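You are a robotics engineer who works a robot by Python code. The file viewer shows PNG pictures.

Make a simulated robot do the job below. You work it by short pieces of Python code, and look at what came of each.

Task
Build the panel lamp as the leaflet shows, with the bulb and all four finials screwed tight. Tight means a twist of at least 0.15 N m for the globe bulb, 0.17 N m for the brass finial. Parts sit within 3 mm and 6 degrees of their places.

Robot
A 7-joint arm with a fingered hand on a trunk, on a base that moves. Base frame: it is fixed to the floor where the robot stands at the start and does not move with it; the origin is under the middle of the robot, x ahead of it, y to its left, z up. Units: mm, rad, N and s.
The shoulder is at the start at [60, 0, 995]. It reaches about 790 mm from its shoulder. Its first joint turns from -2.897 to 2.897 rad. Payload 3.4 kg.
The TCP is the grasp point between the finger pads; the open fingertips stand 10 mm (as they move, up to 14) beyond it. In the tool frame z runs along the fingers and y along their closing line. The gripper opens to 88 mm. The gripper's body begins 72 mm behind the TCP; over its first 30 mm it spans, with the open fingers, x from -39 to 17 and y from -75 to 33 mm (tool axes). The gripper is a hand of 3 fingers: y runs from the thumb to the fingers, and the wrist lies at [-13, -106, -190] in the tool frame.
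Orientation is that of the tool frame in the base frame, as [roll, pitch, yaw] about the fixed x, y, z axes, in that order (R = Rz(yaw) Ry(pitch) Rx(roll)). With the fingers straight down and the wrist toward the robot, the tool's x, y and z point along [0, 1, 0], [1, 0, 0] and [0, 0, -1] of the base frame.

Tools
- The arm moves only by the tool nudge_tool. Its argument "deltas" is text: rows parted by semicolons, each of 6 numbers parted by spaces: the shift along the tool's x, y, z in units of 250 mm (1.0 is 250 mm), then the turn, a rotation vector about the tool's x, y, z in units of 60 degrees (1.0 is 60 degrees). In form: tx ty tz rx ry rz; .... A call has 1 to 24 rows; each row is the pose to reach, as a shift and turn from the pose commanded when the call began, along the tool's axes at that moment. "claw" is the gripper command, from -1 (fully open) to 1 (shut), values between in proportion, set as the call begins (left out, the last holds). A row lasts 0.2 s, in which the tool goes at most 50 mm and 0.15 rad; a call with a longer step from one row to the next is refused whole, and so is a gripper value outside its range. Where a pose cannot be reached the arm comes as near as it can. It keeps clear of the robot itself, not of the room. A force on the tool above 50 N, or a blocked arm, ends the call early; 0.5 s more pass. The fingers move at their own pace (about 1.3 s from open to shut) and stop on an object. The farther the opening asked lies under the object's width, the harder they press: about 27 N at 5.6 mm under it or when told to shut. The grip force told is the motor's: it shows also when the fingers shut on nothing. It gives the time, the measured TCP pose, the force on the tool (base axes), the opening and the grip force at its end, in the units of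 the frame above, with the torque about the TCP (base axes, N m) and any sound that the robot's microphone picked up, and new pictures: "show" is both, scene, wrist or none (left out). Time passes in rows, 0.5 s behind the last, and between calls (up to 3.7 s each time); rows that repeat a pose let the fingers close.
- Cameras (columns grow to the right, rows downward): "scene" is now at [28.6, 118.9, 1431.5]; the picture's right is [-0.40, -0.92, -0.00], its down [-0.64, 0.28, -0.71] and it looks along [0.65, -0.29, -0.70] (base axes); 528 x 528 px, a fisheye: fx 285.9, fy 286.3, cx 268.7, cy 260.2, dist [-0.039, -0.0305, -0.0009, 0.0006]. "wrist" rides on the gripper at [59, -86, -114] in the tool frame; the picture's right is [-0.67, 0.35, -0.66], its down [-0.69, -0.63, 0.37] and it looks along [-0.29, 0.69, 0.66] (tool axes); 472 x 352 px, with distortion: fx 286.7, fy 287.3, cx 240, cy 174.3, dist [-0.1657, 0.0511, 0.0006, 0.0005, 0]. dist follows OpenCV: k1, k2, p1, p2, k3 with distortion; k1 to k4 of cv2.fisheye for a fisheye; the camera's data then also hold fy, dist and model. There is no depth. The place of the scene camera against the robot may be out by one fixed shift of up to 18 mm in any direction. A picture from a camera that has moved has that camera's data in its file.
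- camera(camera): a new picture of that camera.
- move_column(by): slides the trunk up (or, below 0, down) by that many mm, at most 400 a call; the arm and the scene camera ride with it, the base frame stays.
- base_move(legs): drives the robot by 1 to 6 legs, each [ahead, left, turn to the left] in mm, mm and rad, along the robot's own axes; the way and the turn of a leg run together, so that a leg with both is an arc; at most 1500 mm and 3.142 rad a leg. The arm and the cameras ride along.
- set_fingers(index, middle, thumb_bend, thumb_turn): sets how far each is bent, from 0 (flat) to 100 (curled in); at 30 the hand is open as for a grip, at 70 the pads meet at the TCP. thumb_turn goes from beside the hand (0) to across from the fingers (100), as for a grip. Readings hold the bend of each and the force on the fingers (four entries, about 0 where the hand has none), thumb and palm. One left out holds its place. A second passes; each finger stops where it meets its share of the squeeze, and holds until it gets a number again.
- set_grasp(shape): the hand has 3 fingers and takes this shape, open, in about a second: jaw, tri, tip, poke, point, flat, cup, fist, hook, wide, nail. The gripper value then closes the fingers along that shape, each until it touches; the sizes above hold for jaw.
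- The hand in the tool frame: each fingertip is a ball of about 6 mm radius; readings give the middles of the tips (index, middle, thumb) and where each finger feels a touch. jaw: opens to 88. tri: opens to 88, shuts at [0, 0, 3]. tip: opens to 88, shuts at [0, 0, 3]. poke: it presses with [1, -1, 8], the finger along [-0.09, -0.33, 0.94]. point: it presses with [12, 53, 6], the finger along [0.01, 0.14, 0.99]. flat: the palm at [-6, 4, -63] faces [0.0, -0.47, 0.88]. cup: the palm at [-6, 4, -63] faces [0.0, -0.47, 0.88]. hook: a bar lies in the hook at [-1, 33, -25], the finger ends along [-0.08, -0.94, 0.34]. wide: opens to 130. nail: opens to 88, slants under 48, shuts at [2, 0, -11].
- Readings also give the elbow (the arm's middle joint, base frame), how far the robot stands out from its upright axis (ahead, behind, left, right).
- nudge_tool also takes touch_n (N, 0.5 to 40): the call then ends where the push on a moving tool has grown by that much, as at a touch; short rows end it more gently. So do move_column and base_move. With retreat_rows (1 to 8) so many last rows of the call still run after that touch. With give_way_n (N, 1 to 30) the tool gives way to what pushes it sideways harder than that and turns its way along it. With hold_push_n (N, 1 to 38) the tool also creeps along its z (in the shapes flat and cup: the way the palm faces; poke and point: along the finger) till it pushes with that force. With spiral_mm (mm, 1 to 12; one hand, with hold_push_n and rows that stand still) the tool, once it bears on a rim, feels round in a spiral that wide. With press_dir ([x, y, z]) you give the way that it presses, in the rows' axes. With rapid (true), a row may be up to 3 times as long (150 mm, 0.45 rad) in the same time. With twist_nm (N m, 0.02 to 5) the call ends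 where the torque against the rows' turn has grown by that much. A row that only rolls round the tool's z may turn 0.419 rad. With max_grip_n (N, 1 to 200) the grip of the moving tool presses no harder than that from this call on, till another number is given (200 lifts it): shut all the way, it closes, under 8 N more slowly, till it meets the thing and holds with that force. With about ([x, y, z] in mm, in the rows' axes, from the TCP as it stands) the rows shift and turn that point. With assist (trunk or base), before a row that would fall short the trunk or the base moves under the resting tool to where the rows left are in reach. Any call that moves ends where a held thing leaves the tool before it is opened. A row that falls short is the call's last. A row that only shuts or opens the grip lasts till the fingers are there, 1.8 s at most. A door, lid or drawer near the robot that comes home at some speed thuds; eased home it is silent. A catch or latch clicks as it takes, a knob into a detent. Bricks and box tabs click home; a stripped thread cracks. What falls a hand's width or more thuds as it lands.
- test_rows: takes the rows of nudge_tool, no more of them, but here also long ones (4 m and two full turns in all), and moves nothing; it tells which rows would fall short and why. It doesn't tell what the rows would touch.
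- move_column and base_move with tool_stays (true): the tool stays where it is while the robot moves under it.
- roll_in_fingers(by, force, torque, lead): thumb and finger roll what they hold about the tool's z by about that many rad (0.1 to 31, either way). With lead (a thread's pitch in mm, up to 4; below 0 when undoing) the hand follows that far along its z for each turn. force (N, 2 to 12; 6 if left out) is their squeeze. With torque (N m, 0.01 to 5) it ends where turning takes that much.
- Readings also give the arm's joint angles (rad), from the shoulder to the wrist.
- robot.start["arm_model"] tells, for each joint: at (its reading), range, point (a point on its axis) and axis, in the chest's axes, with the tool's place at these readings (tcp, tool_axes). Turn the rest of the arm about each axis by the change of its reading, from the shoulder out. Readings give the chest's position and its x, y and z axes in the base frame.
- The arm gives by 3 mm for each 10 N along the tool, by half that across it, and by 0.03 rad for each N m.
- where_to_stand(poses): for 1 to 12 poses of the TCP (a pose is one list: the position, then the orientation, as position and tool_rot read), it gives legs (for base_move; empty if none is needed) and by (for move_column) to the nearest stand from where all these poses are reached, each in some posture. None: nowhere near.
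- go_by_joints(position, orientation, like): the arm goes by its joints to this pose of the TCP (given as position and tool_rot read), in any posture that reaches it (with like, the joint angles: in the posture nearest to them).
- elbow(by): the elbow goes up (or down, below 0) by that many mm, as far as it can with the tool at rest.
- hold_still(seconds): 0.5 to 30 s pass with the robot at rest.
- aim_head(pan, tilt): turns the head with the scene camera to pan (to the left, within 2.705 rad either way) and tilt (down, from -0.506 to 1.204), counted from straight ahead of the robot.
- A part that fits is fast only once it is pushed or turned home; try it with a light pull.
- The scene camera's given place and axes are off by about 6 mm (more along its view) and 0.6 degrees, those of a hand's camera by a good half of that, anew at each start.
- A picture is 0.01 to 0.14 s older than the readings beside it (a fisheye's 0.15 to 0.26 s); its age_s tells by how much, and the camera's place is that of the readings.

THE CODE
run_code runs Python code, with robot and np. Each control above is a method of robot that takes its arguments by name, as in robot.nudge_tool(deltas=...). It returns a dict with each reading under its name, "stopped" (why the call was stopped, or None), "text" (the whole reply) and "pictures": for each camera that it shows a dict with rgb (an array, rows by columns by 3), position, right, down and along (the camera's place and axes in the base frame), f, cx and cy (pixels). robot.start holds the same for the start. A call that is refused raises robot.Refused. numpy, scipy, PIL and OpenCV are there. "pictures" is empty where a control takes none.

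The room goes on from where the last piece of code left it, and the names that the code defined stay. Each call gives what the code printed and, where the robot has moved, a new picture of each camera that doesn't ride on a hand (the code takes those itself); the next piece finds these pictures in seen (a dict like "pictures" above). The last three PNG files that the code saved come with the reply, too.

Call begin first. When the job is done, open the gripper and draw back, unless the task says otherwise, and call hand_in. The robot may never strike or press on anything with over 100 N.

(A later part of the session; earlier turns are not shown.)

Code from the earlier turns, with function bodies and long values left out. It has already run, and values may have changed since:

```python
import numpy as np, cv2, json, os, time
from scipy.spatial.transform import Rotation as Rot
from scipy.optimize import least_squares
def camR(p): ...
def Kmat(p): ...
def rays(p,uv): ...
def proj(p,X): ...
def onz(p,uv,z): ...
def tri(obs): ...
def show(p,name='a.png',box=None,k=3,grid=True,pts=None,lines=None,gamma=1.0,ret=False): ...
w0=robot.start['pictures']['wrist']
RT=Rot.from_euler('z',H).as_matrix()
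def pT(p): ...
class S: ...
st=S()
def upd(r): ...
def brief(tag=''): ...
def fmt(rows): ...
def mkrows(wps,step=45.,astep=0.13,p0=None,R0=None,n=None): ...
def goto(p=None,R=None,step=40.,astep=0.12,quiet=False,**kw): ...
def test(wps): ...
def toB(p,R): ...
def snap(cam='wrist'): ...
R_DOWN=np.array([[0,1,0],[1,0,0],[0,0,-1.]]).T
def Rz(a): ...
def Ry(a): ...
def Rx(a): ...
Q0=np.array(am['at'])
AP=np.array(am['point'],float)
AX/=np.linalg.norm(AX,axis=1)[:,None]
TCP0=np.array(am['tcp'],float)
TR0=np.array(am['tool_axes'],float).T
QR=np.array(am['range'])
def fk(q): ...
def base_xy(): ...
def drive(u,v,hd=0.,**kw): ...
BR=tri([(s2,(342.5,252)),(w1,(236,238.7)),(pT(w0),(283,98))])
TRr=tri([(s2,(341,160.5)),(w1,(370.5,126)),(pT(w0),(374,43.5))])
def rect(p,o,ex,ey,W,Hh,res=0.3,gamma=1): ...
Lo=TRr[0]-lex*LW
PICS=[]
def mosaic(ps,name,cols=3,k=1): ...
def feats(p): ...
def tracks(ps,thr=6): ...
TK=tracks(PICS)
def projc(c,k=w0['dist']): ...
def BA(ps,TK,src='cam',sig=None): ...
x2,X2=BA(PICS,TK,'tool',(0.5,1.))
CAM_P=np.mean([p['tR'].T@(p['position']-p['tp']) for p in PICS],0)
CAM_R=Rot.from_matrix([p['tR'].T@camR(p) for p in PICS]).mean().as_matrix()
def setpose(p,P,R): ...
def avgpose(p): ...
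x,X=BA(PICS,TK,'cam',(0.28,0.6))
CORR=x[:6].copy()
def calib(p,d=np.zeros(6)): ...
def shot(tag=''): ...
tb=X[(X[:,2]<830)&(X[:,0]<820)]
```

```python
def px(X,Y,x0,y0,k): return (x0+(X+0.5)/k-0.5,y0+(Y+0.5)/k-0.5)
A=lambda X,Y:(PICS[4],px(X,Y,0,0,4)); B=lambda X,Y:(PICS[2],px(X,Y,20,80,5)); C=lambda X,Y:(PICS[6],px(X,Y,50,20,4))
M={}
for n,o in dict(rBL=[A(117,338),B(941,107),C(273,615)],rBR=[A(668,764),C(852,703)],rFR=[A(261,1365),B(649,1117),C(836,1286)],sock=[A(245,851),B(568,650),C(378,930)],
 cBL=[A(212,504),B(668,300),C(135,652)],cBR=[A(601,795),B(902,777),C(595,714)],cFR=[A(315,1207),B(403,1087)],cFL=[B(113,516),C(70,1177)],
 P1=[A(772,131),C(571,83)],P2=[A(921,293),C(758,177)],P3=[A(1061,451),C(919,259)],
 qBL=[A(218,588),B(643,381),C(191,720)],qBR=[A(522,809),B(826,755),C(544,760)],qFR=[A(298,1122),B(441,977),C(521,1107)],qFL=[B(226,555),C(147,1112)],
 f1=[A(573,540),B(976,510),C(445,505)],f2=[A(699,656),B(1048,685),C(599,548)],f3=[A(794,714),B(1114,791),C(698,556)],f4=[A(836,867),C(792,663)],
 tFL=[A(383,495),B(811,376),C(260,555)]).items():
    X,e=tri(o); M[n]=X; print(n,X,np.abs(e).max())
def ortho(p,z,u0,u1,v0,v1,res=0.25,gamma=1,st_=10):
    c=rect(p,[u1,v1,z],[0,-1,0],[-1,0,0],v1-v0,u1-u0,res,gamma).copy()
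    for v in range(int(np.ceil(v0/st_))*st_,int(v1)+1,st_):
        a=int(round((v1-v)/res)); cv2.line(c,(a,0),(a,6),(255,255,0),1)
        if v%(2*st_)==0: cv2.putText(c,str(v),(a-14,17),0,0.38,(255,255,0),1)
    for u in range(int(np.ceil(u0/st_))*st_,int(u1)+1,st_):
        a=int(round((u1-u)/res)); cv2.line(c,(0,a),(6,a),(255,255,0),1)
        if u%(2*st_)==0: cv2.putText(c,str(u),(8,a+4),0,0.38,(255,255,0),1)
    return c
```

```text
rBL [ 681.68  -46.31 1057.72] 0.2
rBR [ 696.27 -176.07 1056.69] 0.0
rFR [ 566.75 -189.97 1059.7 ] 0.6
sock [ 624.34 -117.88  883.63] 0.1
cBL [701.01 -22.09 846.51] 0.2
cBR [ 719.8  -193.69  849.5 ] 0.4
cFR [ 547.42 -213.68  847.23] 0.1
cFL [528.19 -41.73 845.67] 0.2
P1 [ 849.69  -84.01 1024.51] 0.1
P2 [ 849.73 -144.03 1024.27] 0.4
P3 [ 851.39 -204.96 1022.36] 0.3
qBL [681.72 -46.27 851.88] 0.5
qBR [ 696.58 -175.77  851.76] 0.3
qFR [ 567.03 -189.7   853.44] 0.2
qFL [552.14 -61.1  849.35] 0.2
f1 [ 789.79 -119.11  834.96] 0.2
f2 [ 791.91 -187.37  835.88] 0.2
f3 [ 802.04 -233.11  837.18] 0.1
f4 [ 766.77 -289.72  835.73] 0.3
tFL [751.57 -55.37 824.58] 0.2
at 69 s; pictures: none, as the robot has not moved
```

```python
mosaic([ortho(PICS[i],1024,825,875,-290,-60,0.17,0.7) for i in (4,5,6)],'a.png',cols=1)
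mosaic([ortho(PICS[i],851.5,515,735,-230,-10,0.3,0.7) for i in (2,6)],'b.png',cols=2)
mosaic([ortho(PICS[i],830,520,1020,-520,-20,0.65,0.8) for i in (5,8)],'c.png',cols=2)
```

```text
at 69 s; pictures: a.png, b.png, c.png
```

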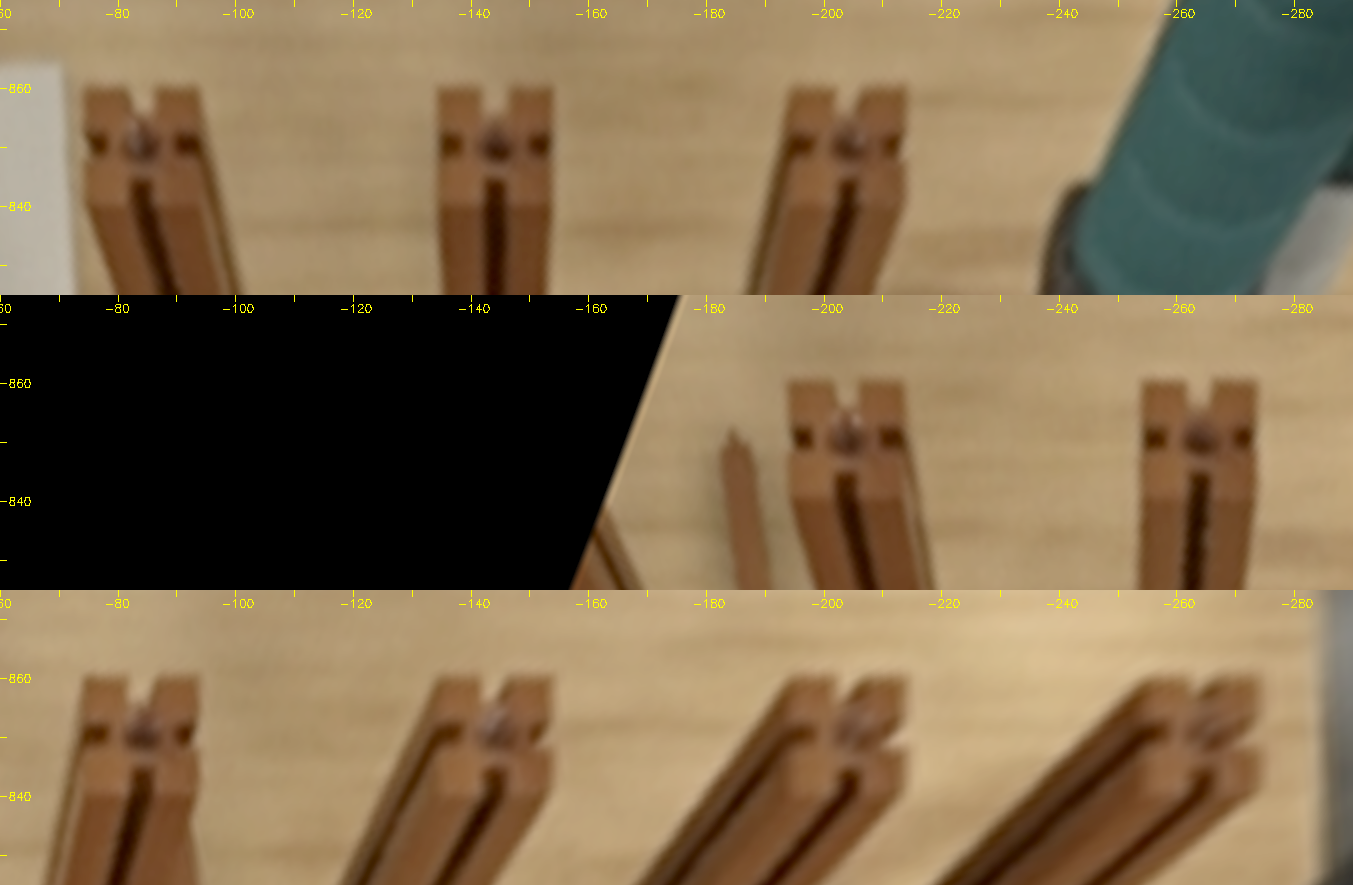

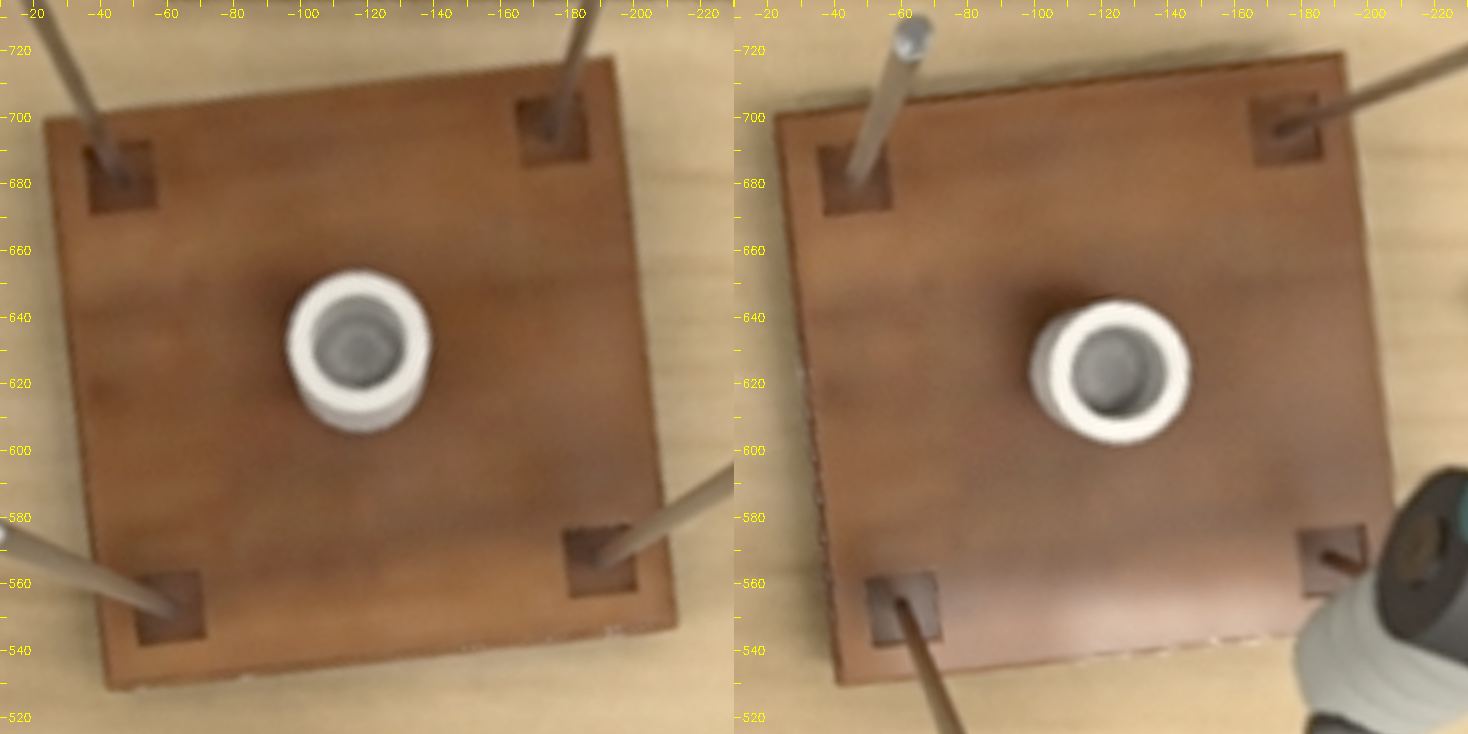

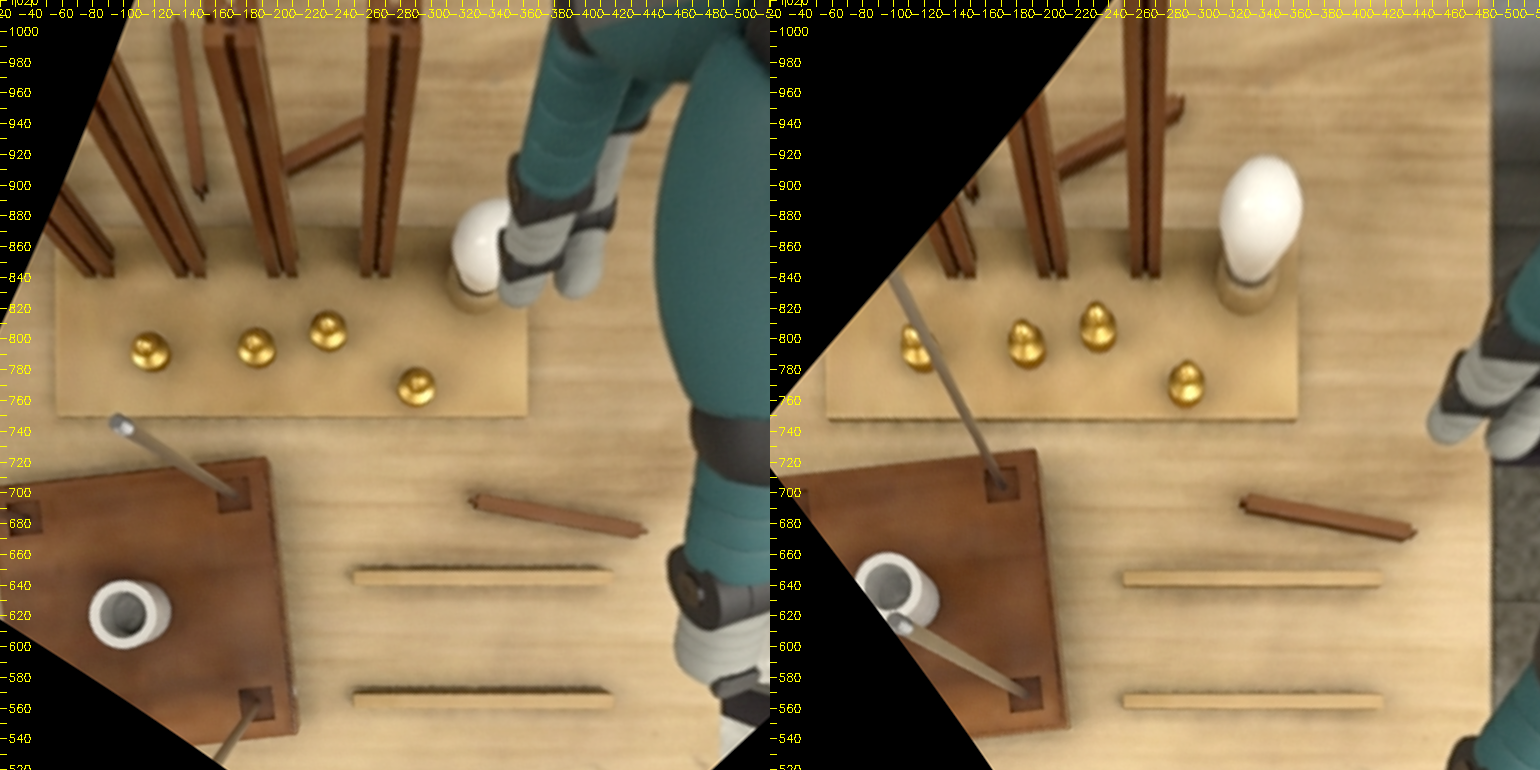

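```python
upd(robot.aim_head(pan=0.0,tilt=0.85))
goto([560,100,1200],Rz(0.2)@R_DOWN,quiet=True)
R=Rz(-1.2)@R_DOWN
print(test([([600,150,1230],R)]))
goto([620,60,1250],Rz(0.9)@Ry(-0.2)@R_DOWN)
print(st.q,st.r['elbow'])
def sshot():
    p=snap('scene'); p['tp']=st.p.copy(); p['tR']=st.R.copy(); return p
def tool2w(P,p=None,R=None):
    p=st.p if p is None else p; R=st.R if R is None else R
    return np.array(P,float).reshape(-1,3)@R.T+p
h1=sshot(); c=proj(h1,tool2w([0,-40,-80]))[0]
show(h1,'a.png',box=(c[0]-130,c[1]-130,c[0]+130,c[1]+130),k=4,pts=proj(h1,tool2w([[0,0,0],CAM_P,[-13,-106,-190]]+st.r['fingertips'])),gamma=0.7)
```

```text
every row is in reach
fingertips at the last pose, as now bent (base frame): [[616.0, -143.0, 1229.0], [602.0, -143.0, 1228.0], [613.0, -44.0, 1230.0]]
goto err 1.9 0.006 p [ 620.6   58.5 1251.1] z [ 0.13  0.16 -0.98] y [0.61 0.77 0.2 ] F [-0.1 -0.2 -1.1] M [ 0.03  0.   -0.05] w 87.5 gf 0.1 stop None
[ 1.34 -0.67  0.71  1.9   1.28  1.69 -1.42] [319.3, -13.8, 1327.0]
at 74 s; pictures: scene, a.png
```

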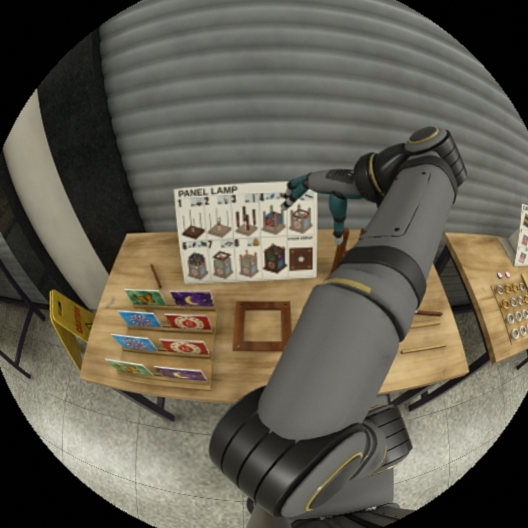

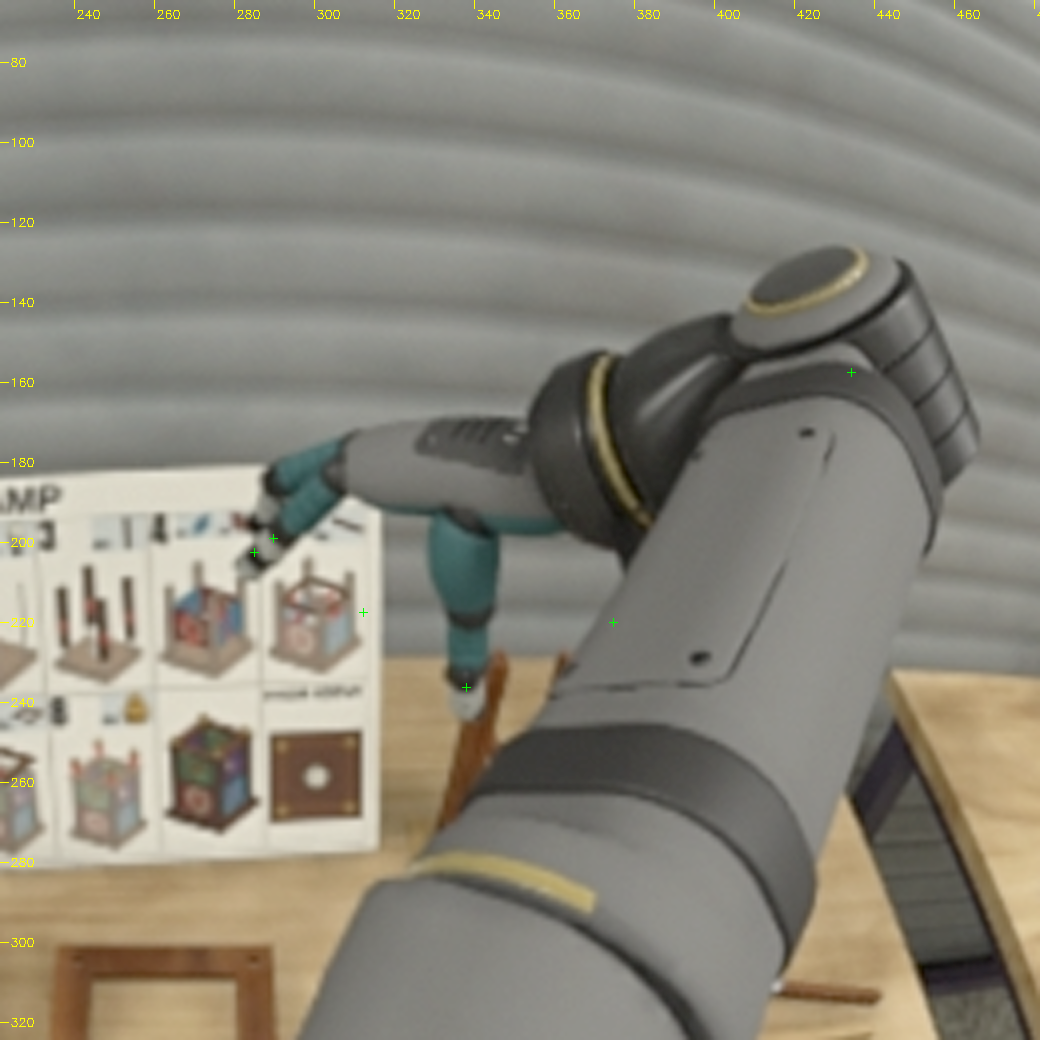

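```python
def rodr(a,t):
    K=np.array([[0,-a[2],a[1]],[a[2],0,-a[0]],[-a[1],a[0],0]]); return np.eye(3)+np.sin(t)*K+(1-np.cos(t))*K@K
def fk(q):
    R=np.eye(3);t=np.zeros(3);pts=np.zeros((7,3));axs=np.zeros((7,3))
    for i in range(7):
        pts[i]=R@AP[i]+t; axs[i]=R@AX[i]
        Ri=rodr(AX[i],q[i]-Q0[i]); t=R@(AP[i]-Ri@AP[i])+t; R=R@Ri
    return R@TCP0+t,R@TR0,pts,axs
def chest():
    return RT.T@np.array(st.r['chest position'],float), base_xy()[2]
def logR(R):
    c=np.clip((np.trace(R)-1)/2,-1,1); t=np.arccos(c)
    if t>3.0: return Rot.from_matrix(R).as_rotvec()
    v=np.array([R[2,1]-R[1,2],R[0,2]-R[2,0],R[1,0]-R[0,1]])/2
    return v*(t/np.sin(t) if t>1e-6 else 1)
QM=QR.mean(1);QH=(QR[:,1]-QR[:,0])/2
def ik(p,R,q0,ch=None,it=60,center=0.0):
    c,h=chest() if ch is None else (np.array(ch[:3],float),ch[3] if len(ch)>3 else 0.)
    pl=Rz(-h)@(np.array(p)-c); Rl=Rz(-h)@R; q=np.array(q0,float)
    for k in range(it):
        pp,RR,pts,axs=fk(q)
        e=np.r_[(pl-pp)/300,logR(Rl@RR.T)]
        if np.linalg.norm(e)<1e-4 and (center==0 or k>25): break
        J=np.r_[np.cross(axs,pp-pts).T/300,axs.T]
        Ji=J.T@np.linalg.inv(J@J.T+1e-3*np.eye(6))
        dq=Ji@e
        if center and k<it-10:
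            z=(q-QM)/QH; dq+=(np.eye(7)-np.linalg.pinv(J)@J)@(-center*z**5/QH)
        m=np.abs(dq).max(); q=np.clip(q+dq*min(1,0.4/m),QR[:,0]+0.01,QR[:,1]-0.01)
    pp,RR,pts,axs=fk(q); e=np.linalg.norm(np.r_[(pl-pp)/300,logR(Rl@RR.T)])
    return q,e,pts@Rz(h).T+c
rng=np.random.default_rng(0)
def iks(p,R,ch=None,n=30,center=0.0):
    out=[]
    for i in range(n):
        q,e,pts=ik(p,R,QM+QH*rng.uniform(-.8,.8,7),ch,center=center)
        if e<2e-3: out.append((np.min(QH-np.abs(q-QM)),q,pts[3]))
    return sorted(out,key=lambda a:-a[0])
def gj(p,R,like=None):
    P,O=toB(p,R); kw={} if like is None else dict(like=list(map(float,like)))
    r=upd(robot.go_by_joints(position=P,orientation=O,**kw)); brief('gj'); print(st.q,RT.T@np.array(r['elbow'])); return r
print(chest())
q,e,pts=ik(st.p,st.R,st.q); print(q-st.q,e,pts[3],RT.T@np.array(st.r['elbow']))
Rv=Rz(1.57)@Rz(0)@R_DOWN
Rv=Ry(0.6)@Rv
for m,q,el in iks([560,150,1330],Rv)[:12]: print(round(m,2),q,el)
```

```text
(array([ 248.25,  -30.54, 1105.6 ]), -0.0030000000000000027)
[-0.01 -0.01 -0.01  0.01  0.    0.   -0.  ] 9.498630991710197e-05 [ 297.97  113.17 1325.09] [ 300.13  109.83 1327.  ]
0.14 [-2.49 -0.66 -1.44  1.04  0.14  1.87 -0.33] [ 455.16  -99.43 1313.33]
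0.12 [ 0.66  0.57  1.56  1.04  0.27  1.89 -0.42] [ 441.63  -90.43 1324.86]
0.11 [ 0.49  0.98  2.13  1.04 -0.34  1.9  -0.04] [ 504.92 -104.07 1265.22]
0.11 [ 0.49  0.99  2.14  1.04 -0.34  1.9  -0.03] [ 505.63 -103.8  1264.46]
0.08 [ 0.62  0.43  1.3   1.04  0.47  1.93 -0.54] [ 423.8   -71.91 1338.71]
0.08 [ 0.61  0.42  1.29  1.04  0.48  1.93 -0.54] [ 423.33  -71.27 1339.05]
0.08 [ 0.61  0.42  1.28  1.04  0.48  1.93 -0.54] [ 422.96  -70.79 1339.31]
0.07 [ 0.6   0.41  1.26  1.04  0.49  1.93 -0.55] [ 422.06  -69.58 1339.95]
0.01 [-2.82 -1.16 -0.73  1.04  2.49 -1.99 -2.99] [ 533.08  -82.94 1233.24]
0.01 [ 0.66  0.56  1.54  1.04 -2.85 -1.89  2.71] [ 440.23  -89.27 1326.01]
at 74 s; pictures: none, as the robot has not moved
```

```python
gj([560,150,1330],Rv,[0.66,0.57,1.56,1.04,0.27,1.89,-0.42])
def handview(name=None,k=4):
    h=sshot(); 
    o=tool2w([10,-170,-230])[0]
    c=rect(h,tool2w([0,90,-230])[0],-st.R[:,1],st.R[:,2],260,260,0.4,0.7).copy()
    for y in range(-160,90,20): cv2.putText(c,str(y),(int((90-y)/0.4)-10,12),0,0.35,(255,255,0),1); cv2.line(c,(int((90-y)/0.4),14),(int((90-y)/0.4),20),(255,255,0),1)
    for z in range(-220,30,20): cv2.putText(c,str(z),(8,int((z+230)/0.4)+4),0,0.35,(255,255,0),1); cv2.line(c,(0,int((z+230)/0.4)),(6,int((z+230)/0.4)),(255,255,0),1)
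    for f in st.r['fingertips']: cv2.drawMarker(c,(int((90-f[1])/0.4),int((f[2]+230)/0.4)),(0,255,0),cv2.MARKER_CROSS,9,1)
    return c
def claw(v,rows=1,**kw):
    r=upd(robot.nudge_tool(deltas=fmt([np.zeros(6)]*rows),claw=float(v),**kw)); return r
ims=[handview()]; ws=[snap()]
claw(0.6); print(st.w,st.r['fingertips'],st.r['bend']); ims.append(handview()); ws.append(snap())
upd(robot.set_grasp(shape='tip')); claw(0.6); print(st.w,st.r['fingertips'],st.r['bend']); ims.append(handview()); ws.append(snap())
upd(robot.set_grasp(shape='nail')); claw(0.6); print(st.w,st.r['fingertips'],st.r['bend']); ims.append(handview()); ws.append(snap())
mosaic(ims,'a.png',cols=2); mosaic(ws,'b.png',cols=2,k=1.5)
```

```text
gj p [ 560.8  149.5 1329. ] z [-0.57 -0.   -0.82] y [ 0.    1.   -0.01] F [-0.2  0.3 -0.2] M [-0.04  0.04 -0.02] w 87.5 gf 0.1 stop None
[ 0.65  0.55  1.51  1.04  0.3   1.9  -0.44] [ 441.64  -86.49 1328.7 ]
16.4 [[5.6, 15.1, 3.7], [-9.4, 14.7, 3.7], [-0.9, -15.6, 2.7]] [62.0, 62.0, 63.0, 100.0]
14.8 [[-0.1, 12.1, 3.3], [-7.3, -2.6, -38.6], [0.1, -12.9, 1.9]] [64.0, 93.0, 64.0, 100.0]
16.8 [[2.1, 14.3, -9.6], [-7.1, -2.9, -40.0], [2.4, -14.8, -12.1]] [72.0, 93.0, 50.0, 100.0]
at 85 s; pictures: scene, a.png, b.png
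```

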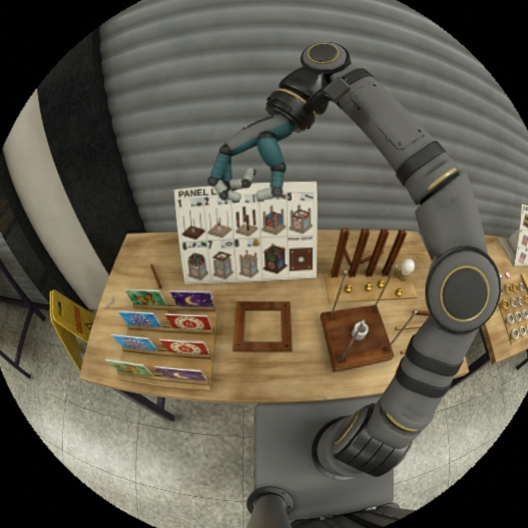

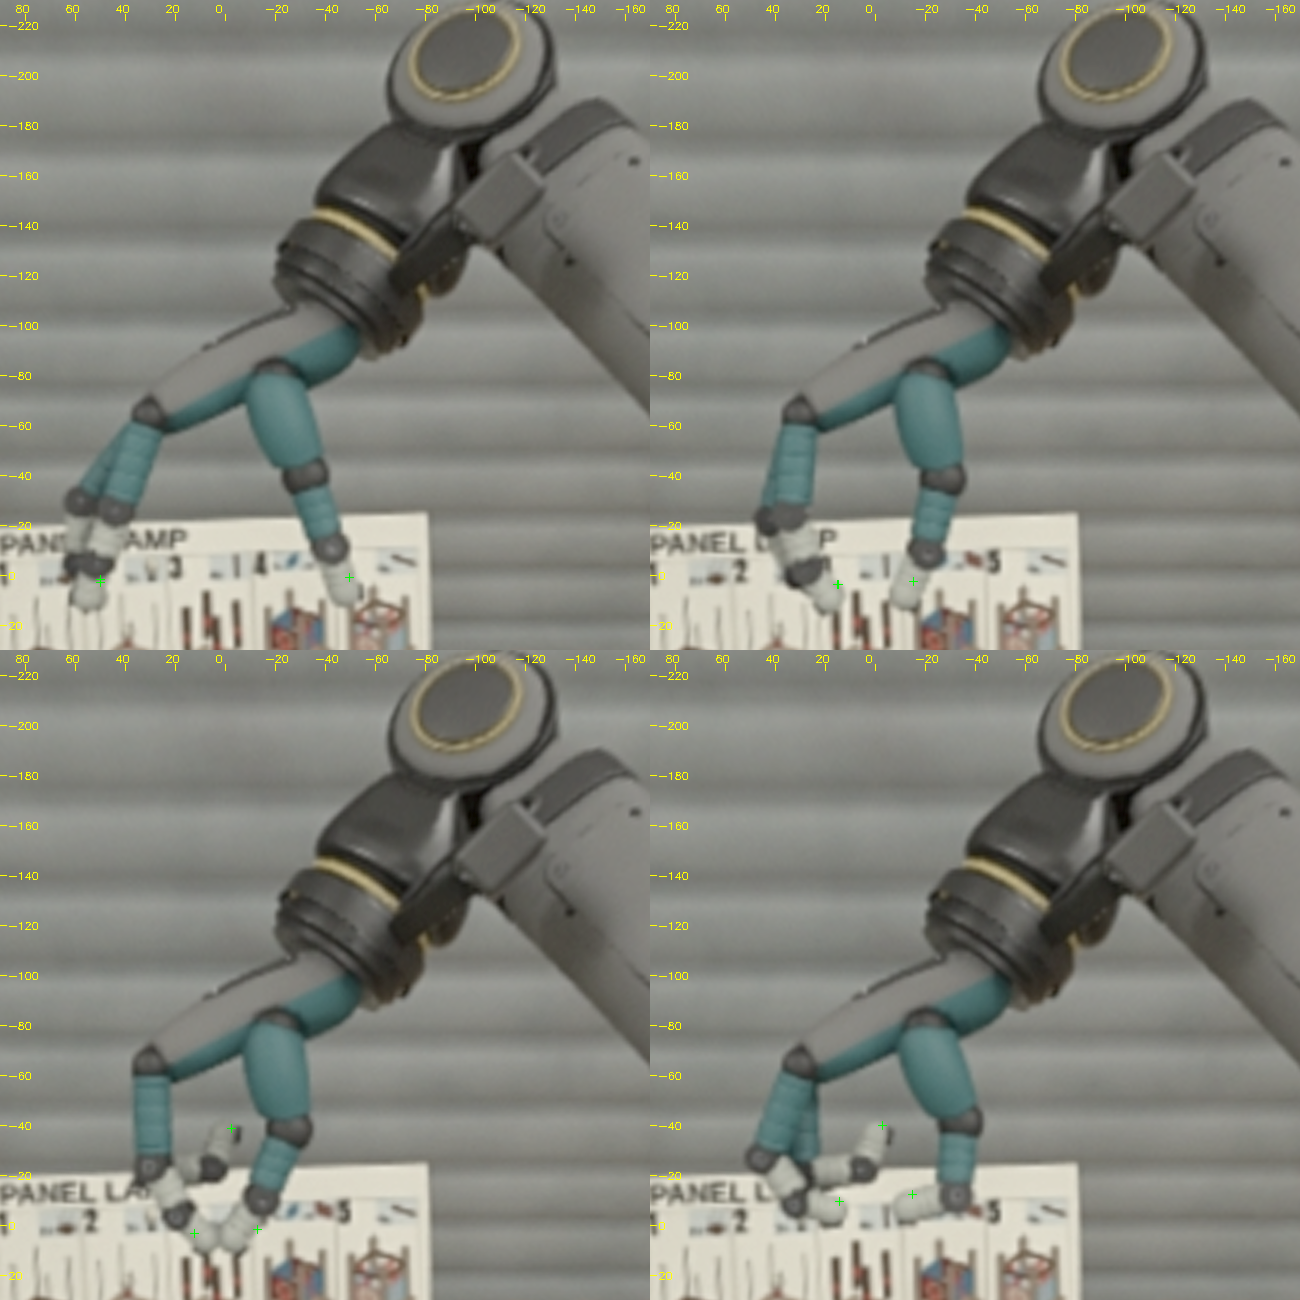

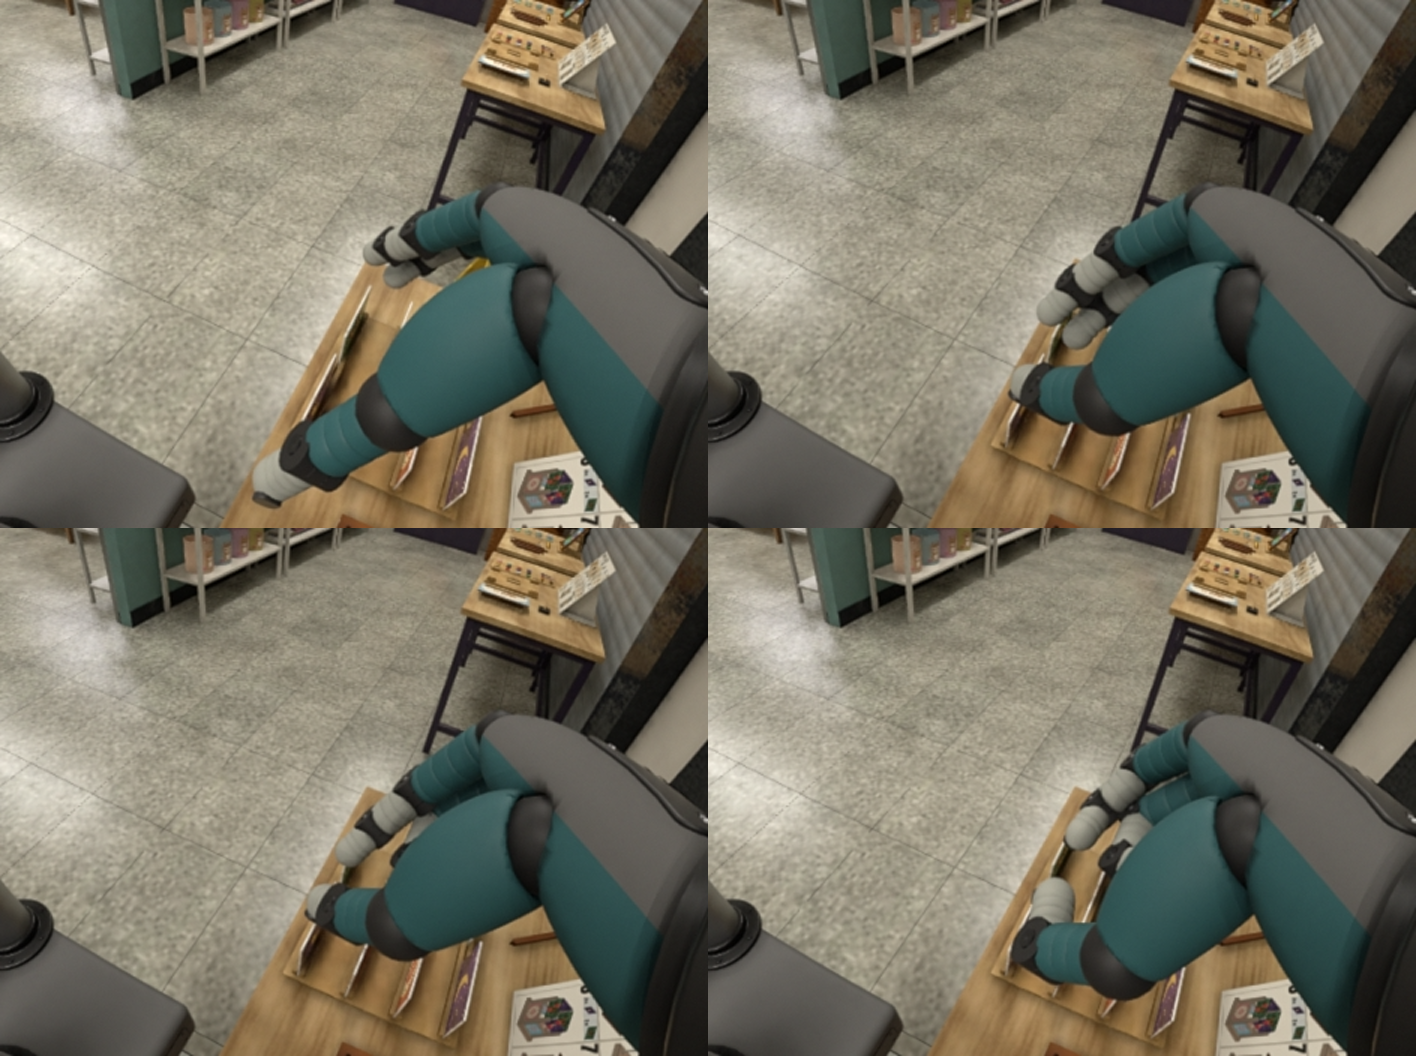

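```python
upd(robot.set_grasp(shape='jaw'))
ZT=820.5
def handsph(w=88):
    h=w/2+6; f=w/88
    S_=[(5,h,3,7),(-9,h,3,7),(0,-h,2,7),(8,22+32*f,-4,8),(-10,22+38*f,-4,8),(10,32+12*f,-25,9),(-13,40+18*f,-27,9),(10,31+6*f,-45,9),(-15,35+10*f,-45,9),(10,30,-65,10),(-18,30,-65,10),
       (1,-15-28*f,-11,8),(2,-22-15*f,-25,8),(2,-25-8*f,-40,10),(3,-25,-60,14),(3,-20,-78,14)]
    for x in(-25,-10,4): S_+=[(x,15,-72,13),(x,-10,-85,13),(x,-35,-95,14)]
    S_+=[(-13,-52,-120,40),(-13,-75,-150,36),(-13,-106,-190,50),(61,-90,-119,16),(66,-102,-132,18),(35,-72,-115,13)]
    return np.array(S_,float)
Lc=np.array([624.3,-118.0,0]); PHI=0.113
def L2W(x,y,z): return Lc+Rz(PHI)@np.array([x,y,0.])+[0,0,z]
CORN=dict(FL=(-65,65),FR=(-65,-65),BL=(65,65),BR=(65,-65))
OBS={}
def setlamp():
    for k,(x,y) in CORN.items():
        OBS['rod'+k]=(L2W(x,y,850),L2W(x,y,1056),3)
        if 'post'+k in OBS: OBS['post'+k]=(L2W(x,y,850),L2W(x,y,1036),14)
setlamp()
for i,v in enumerate((-84,-144,-204,-264)): OBS['P%d'%(i+1)]=(np.array([850.3,v,825]),np.array([850.3,v,1014]),14)
OBS['bulb']=(np.array([833,-322,860.]),np.array([833,-322,890.]),25)
OBS['leafR']=(BR[0],TRr[0],4); OBS['leafT']=(Lo,TRr[0],4)
def segd(P,a,b):
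    d=b-a; t=np.clip(((P-a)@d)/(d@d+1e-9),0,1); return np.linalg.norm(P-a-t[:,None]*d,axis=1)
def clear(p,R,w=88,skip=(),q=None,n=3):
    S_=handsph(w); P=S_[:,:3]@R.T+p; r=S_[:,3]
    if q is not None:
        q,e,pts=ik(p,R,q); F=np.array([pts[5]+(pts[3]-pts[5])*t for t in np.linspace(0.15,1,8)]); P=np.r_[P,F]; r=np.r_[r,np.linspace(42,55,8)]
    out=[]
    for k,(a,b,rr) in OBS.items():
        if k in skip: continue
        d=segd(P,a,b)-r-rr; i=d.argmin(); out.append((round(float(d[i])),k,int(i)))
    return sorted(out)[:n]
def lookp(X,R,d,uv=(150,170)):
    n=np.array([(uv[0]-240)/280,(uv[1]-174)/280,1]); n/=np.linalg.norm(n)
    return np.array(X)-R@CAM_R@n*d-R@CAM_P
for yaw,pit,d,uv in ((0,0,230,(190,190)),(0.5,0.1,230,(190,200)),(-0.3,0,230,(170,210)),(0,0.4,250,(190,220))):
    R=Rz(yaw)@Ry(pit)@R_DOWN; p=lookp([833,-322,880],R,d,uv); print(p,clear(p,R))
```

```text
[ 783.74 -334.9   946.57] [(22, 'bulb', 0), (42, 'P4', 5), (76, 'rodBR', 29)]
[ 804.36 -346.19  953.09] [(25, 'bulb', 0), (27, 'P4', 3), (87, 'P3', 3)]
[ 799.34 -325.83  959.02] [(37, 'bulb', 0), (41, 'P4', 9), (51, 'rodBR', 29)]
[ 828.33 -313.6   979.23] [(26, 'P4', 5), (46, 'bulb', 1), (81, 'P3', 5)]
at 86 s; pictures: scene
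```

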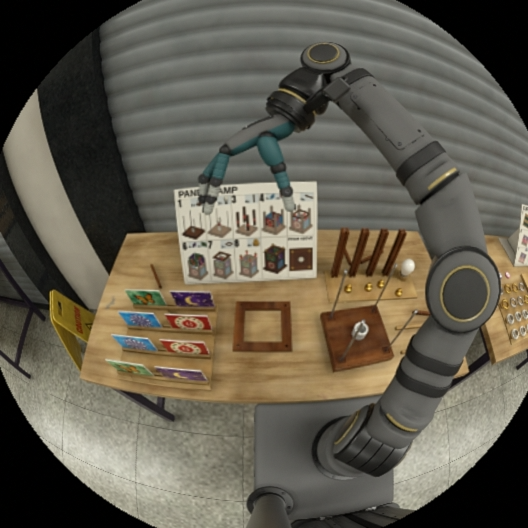

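```python
def pathclear(p,R,w=88,skip=(),n=12,p0=None,R0=None):
    p0=st.p if p0 is None else p0; R0=st.R if R0 is None else R0
    rv=Rot.from_matrix(R0.T@R).as_rotvec(); best=(999,)
    for t in np.linspace(0,1,n+1)[1:]:
        c=clear(p0+(np.array(p)-p0)*t,R0@Rot.from_rotvec(rv*t).as_matrix(),w,skip,n=1)[0]; best=min(best,c)
    return best
def go(p=None,R=None,minc=8,skip=(),**kw):
    p=st.p.copy() if p is None else np.array(p,float); R=st.R.copy() if R is None else R
    c=pathclear(p,R,max(st.w,20),skip)
    if c[0]<minc: raise RuntimeError('clearance %s'%(c,))
    return goto(p,R,**kw)
def settle(t=0.5): return upd(robot.hold_still(seconds=t))
go([600,-20,1250],Rz(0.6)@R_DOWN,quiet=True)
drive(250,-150)
go([770,-345,1130],R_DOWN); print(st.q,RT.T@np.array(st.r['elbow']))
bp=[]
for p,R in (([770,-345,965],R_DOWN),([770,-360,965],Rz(0.6)@Ry(0.1)@R_DOWN),([790,-345,985],Rz(-0.4)@R_DOWN)):
    go(p,R,quiet=True); settle(); bp.append(shot('bulb')); print(st.q,clear(st.p,st.R,q=st.q))
mosaic(bp,'a.png',cols=2,k=1.6)
```

```text
base [ 248.27 -153.56    0.  ] None
goto err 1.9 0.006 p [ 770.7 -345.6 1128.3] z [-0.  0. -1.] y [ 1. -0. -0.] F [ 0.8 -0.6 -0.4] M [-0.01 -0.01 -0.01] w 81.0 gf 0.0 stop None
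[ 1.42  0.52  1.23  1.51 -0.35  0.83 -0.24] [ 359.1  -287.04 1322.8 ]
[ 1.26  0.67  0.93  1.78 -0.5   0.37 -0.18] [(44, 'bulb', 0), (55, 'P4', 3), (93, 'rodBR', 29)]
[ 1.28  1.06  1.17  1.39 -0.55  0.93 -0.87] [(39, 'bulb', 1), (49, 'P4', 3), (103, 'P3', 3)]
[ 0.86  0.5   0.56  1.75 -0.68  0.36  0.52] [(66, 'P4', 5), (68, 'bulb', 0), (74, 'rodBR', 29)]
at 108 s; pictures: scene, a.png
```

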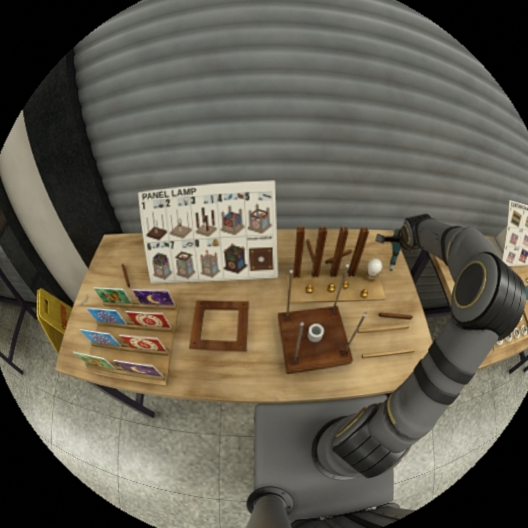

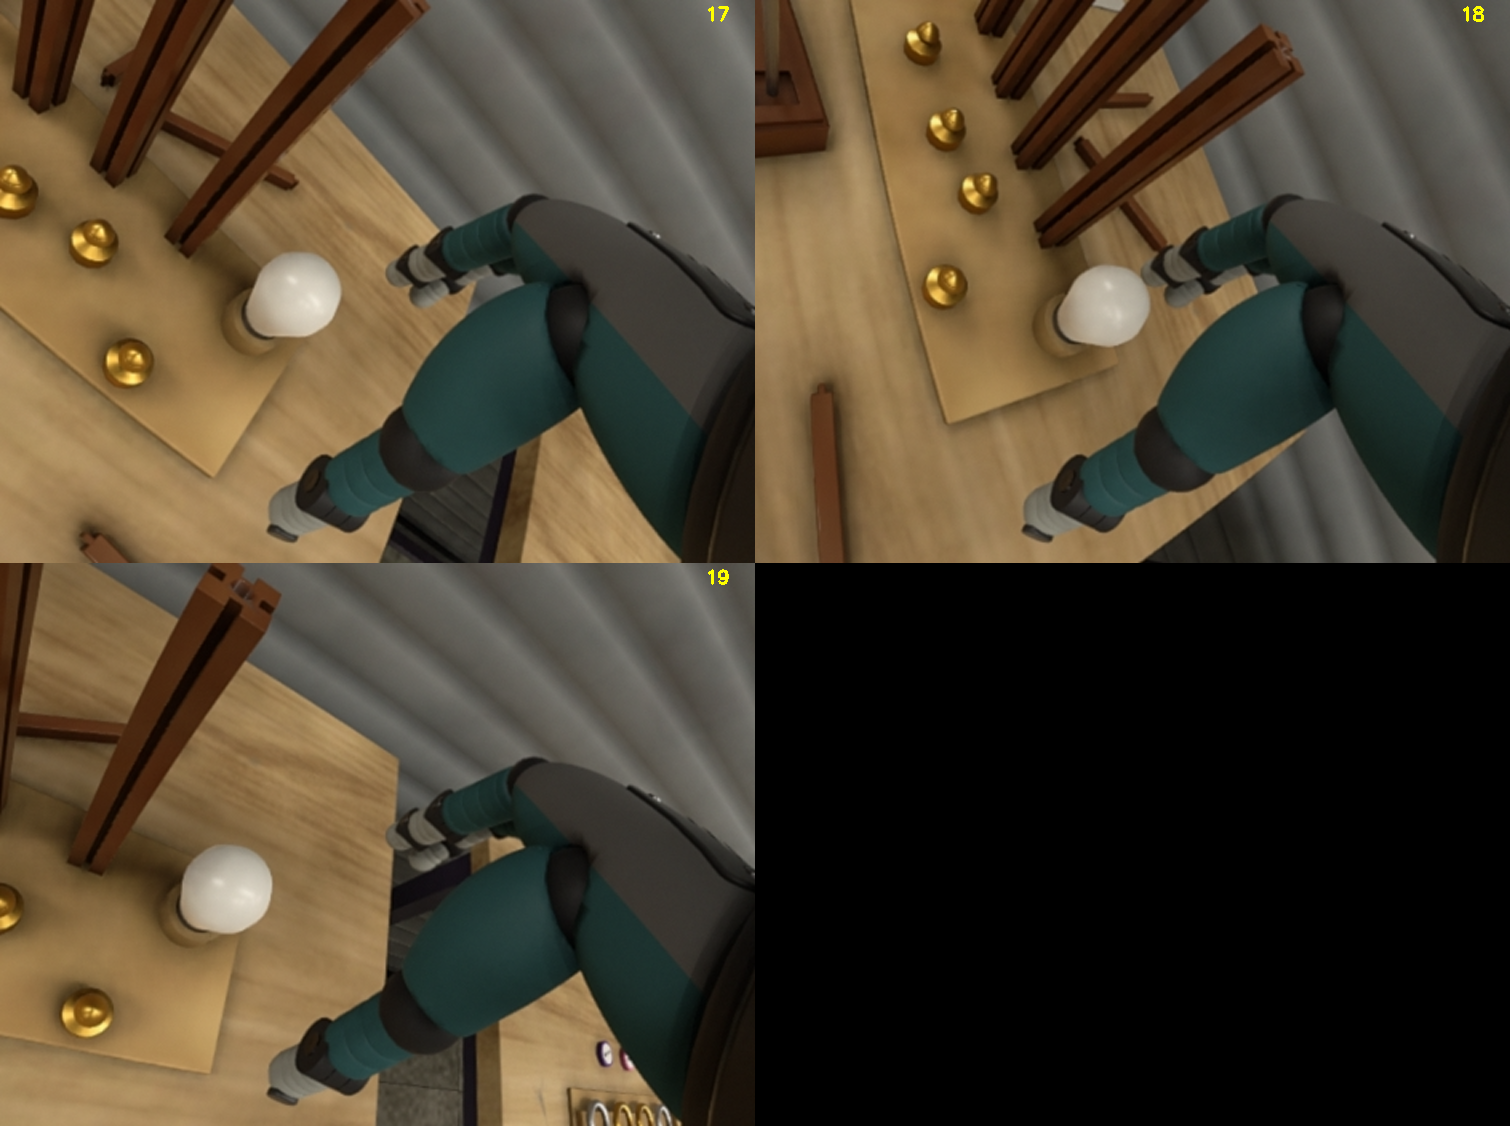

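```python
from scipy.ndimage import map_coordinates, gaussian_filter
def samp(p,uv,ch=None):
    im=p['rgb'].astype(float); uv=np.array(uv)
    return np.stack([map_coordinates(im[...,c],[uv[...,1],uv[...,0]],order=1,mode='nearest') for c in range(3)],-1)
def sphere_edges(p,Cn,r,angs=np.arange(-100,101,10),wid=6):
    d=Cn-p['position']; D=np.linalg.norm(d); d/=D
    up=np.array([0,0,1.])-d*d[2]; up/=np.linalg.norm(up); sd=np.cross(d,up); out=[]
    for a in np.radians(angs):
        e=np.cos(a)*up+np.sin(a)*sd; rr=np.linspace(r-wid,r+wid,61)
        uv=proj(p,Cn+rr[:,None]*e); b=samp(p,uv)[:,2]; g=-np.gradient(gaussian_filter(b,2)); i=g.argmax()
        if g[i]>1.0: out.append(uv[i])
    return np.array(out)
def fit_sphere(ps,C0,r0,fixr=False):
    x=np.r_[C0,r0]
    for wid in (8,4,3):
        E=[(p,rays(p,sphere_edges(p,x[:3],x[3],wid=wid))) for p in ps]
        f=lambda x:np.concatenate([np.linalg.norm(np.cross(x[:3]-p['position'],d),axis=1)-x[3] for p,d in E]+[[(x[3]-r0)*(30 if fixr else 0)]])
        s=least_squares(f,x,loss='soft_l1',f_scale=0.3); x=s.x
    return x,np.median(np.abs(s.fun))
X,e=tri([(bp[0],(187,183)),(bp[1],(221,191)),(bp[2],(142,203))]); print(X,e)
x,e=fit_sphere(bp+[PICS[8]],X,22); print(x,e); BULB=x
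ims=[]
for p in bp+[PICS[8]]:
    c=proj(p,x[:3])[0]; ims.append(show(p,box=(c[0]-70,c[1]-50,c[0]+50,c[1]+60),k=5,ret=True,pts=sphere_edges(p,x[:3],x[3],wid=3),lines=[proj(p,[[x[0],x[1],824.5],x[:3]])]))
mosaic(ims,'a.png',cols=2)
```

```text
[ 835.31 -329.31  885.82] [array([-0.3,  0.2]), array([ 0.2, -0.1]), array([ 0.2, -0.1])]
[ 834.78 -328.79  886.86   22.36] 0.2629064377676329
at 108 s; pictures: a.png
```

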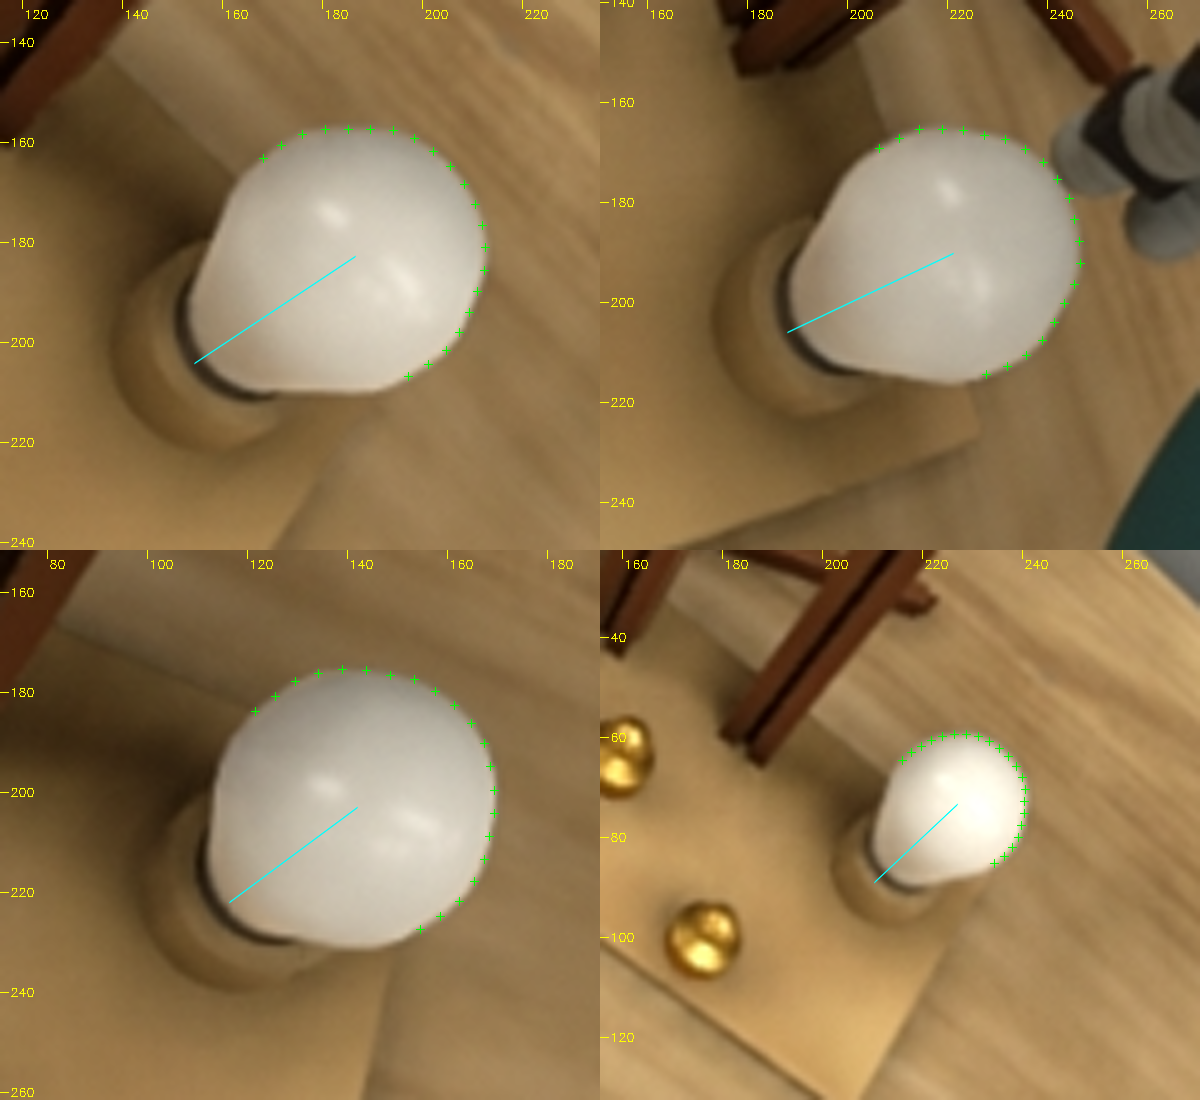

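```python
GB=np.array([-1.5,0,3.2])
for pit in (0,0.35,0.47,0.55):
    cs=[clear(L2W(0,0,924)-(Rz(y)@Ry(pit)@R_DOWN)@GB,Rz(y)@Ry(pit)@R_DOWN,62,n=1)[0] for y in np.arange(0,6.28,0.1)]
    print(pit,min(cs),max(cs))
OBS['bulb']=(BULB[:3]-[0,0,25],BULB[:3],22.5)
for y in (-0.3,0,0.3,0.6):
    R=Rz(y)@Ry(0.47)@R_DOWN; p=BULB[:3]-R@GB; q,e,pts=ik(p,R,st.q)
    print(y,clear(p,R,66,skip=['bulb'],q=st.q),q,e)
q=st.q
for y in np.arange(2.4,-3.5,-0.6):
    R=Rz(y)@Ry(0.47)@R_DOWN; p=L2W(0,0,930)-R@GB
    q,e,pts=ik(p,R,q if y<2.3 else [0.5,0,0.3,1.9,0,1.2,-2.5]); print(round(y,1),q,round(e,4),pts[3])
```

```text
0 (-12, 'rodBL', 26) (10, 'rodBL', 25)
0.35 (2, 'rodBL', 28) (26, 'rodBR', 6)
0.47 (11, 'rodBL', 28) (27, 'rodFL', 16)
0.55 (15, 'rodBL', 28) (28, 'rodFR', 25)
-0.3 [(1, 'P4', 28), (35, 'P3', 28), (89, 'P2', 29)] [ 0.61  1.18  0.62  0.86 -0.64  1.07  0.19] 3.1778409733840403e-06
0 [(13, 'P4', 30), (48, 'P3', 28), (91, 'rodFR', 37)] [ 0.63  1.22  0.71  0.82 -0.67  1.1  -0.12] 1.4599528349730493e-05
0.3 [(19, 'P4', 25), (65, 'P3', 28), (86, 'rodFR', 37)] [ 0.64  1.27  0.8   0.77 -0.71  1.16 -0.43] 6.892734171456242e-05
0.6 [(10, 'P4', 5), (63, 'P3', 9), (80, 'rodFR', 37)] [ 0.64  1.31  0.88  0.71 -0.74  1.22 -0.73] 2.8742569725620095e-05
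2.4 [ 0.32  0.25  0.47  2.16  0.03  0.87 -2.28] 0.0 [ 403.73 -168.4  1350.73]
1.8 [ 0.28  0.24  0.39  2.16  0.12  0.78 -1.78] 0.0 [ 401.98 -165.8  1351.55]
1.2 [ 0.21  0.22  0.3   2.18  0.15  0.68 -1.23] 0.0 [ 397.27 -161.57 1353.47]
0.6 [ 0.12  0.19  0.19  2.22  0.09  0.59 -0.6 ] 0.0 [ 390.9  -155.91 1355.78]
-0.0 [-0.01  0.16  0.07  2.25 -0.05  0.56  0.12] 0.0 [ 384.7  -149.85 1357.74]
-0.6 [-0.13  0.15 -0.04  2.26 -0.19  0.6   0.85] 0.0001 [ 380.67 -144.71 1358.8 ]
-1.2 [-0.22  0.15 -0.1   2.26 -0.24  0.7   1.51] 0.0001 [ 380.19 -140.57 1358.77]
-1.8 [-0.28  0.16 -0.14  2.25 -0.2   0.81  2.08] 0.0 [ 383.26 -136.67 1357.66]
-2.4 [-0.32  0.19 -0.18  2.21 -0.09  0.89  2.6 ] 0.0 [ 388.51 -132.92 1355.77]
-3.0 [-0.69  0.25 -0.58  2.18  0.16  0.93  2.99] 0.0159 [ 391.22 -109.1  1351.82]
at 108 s; pictures: none, as the robot has not moved
```

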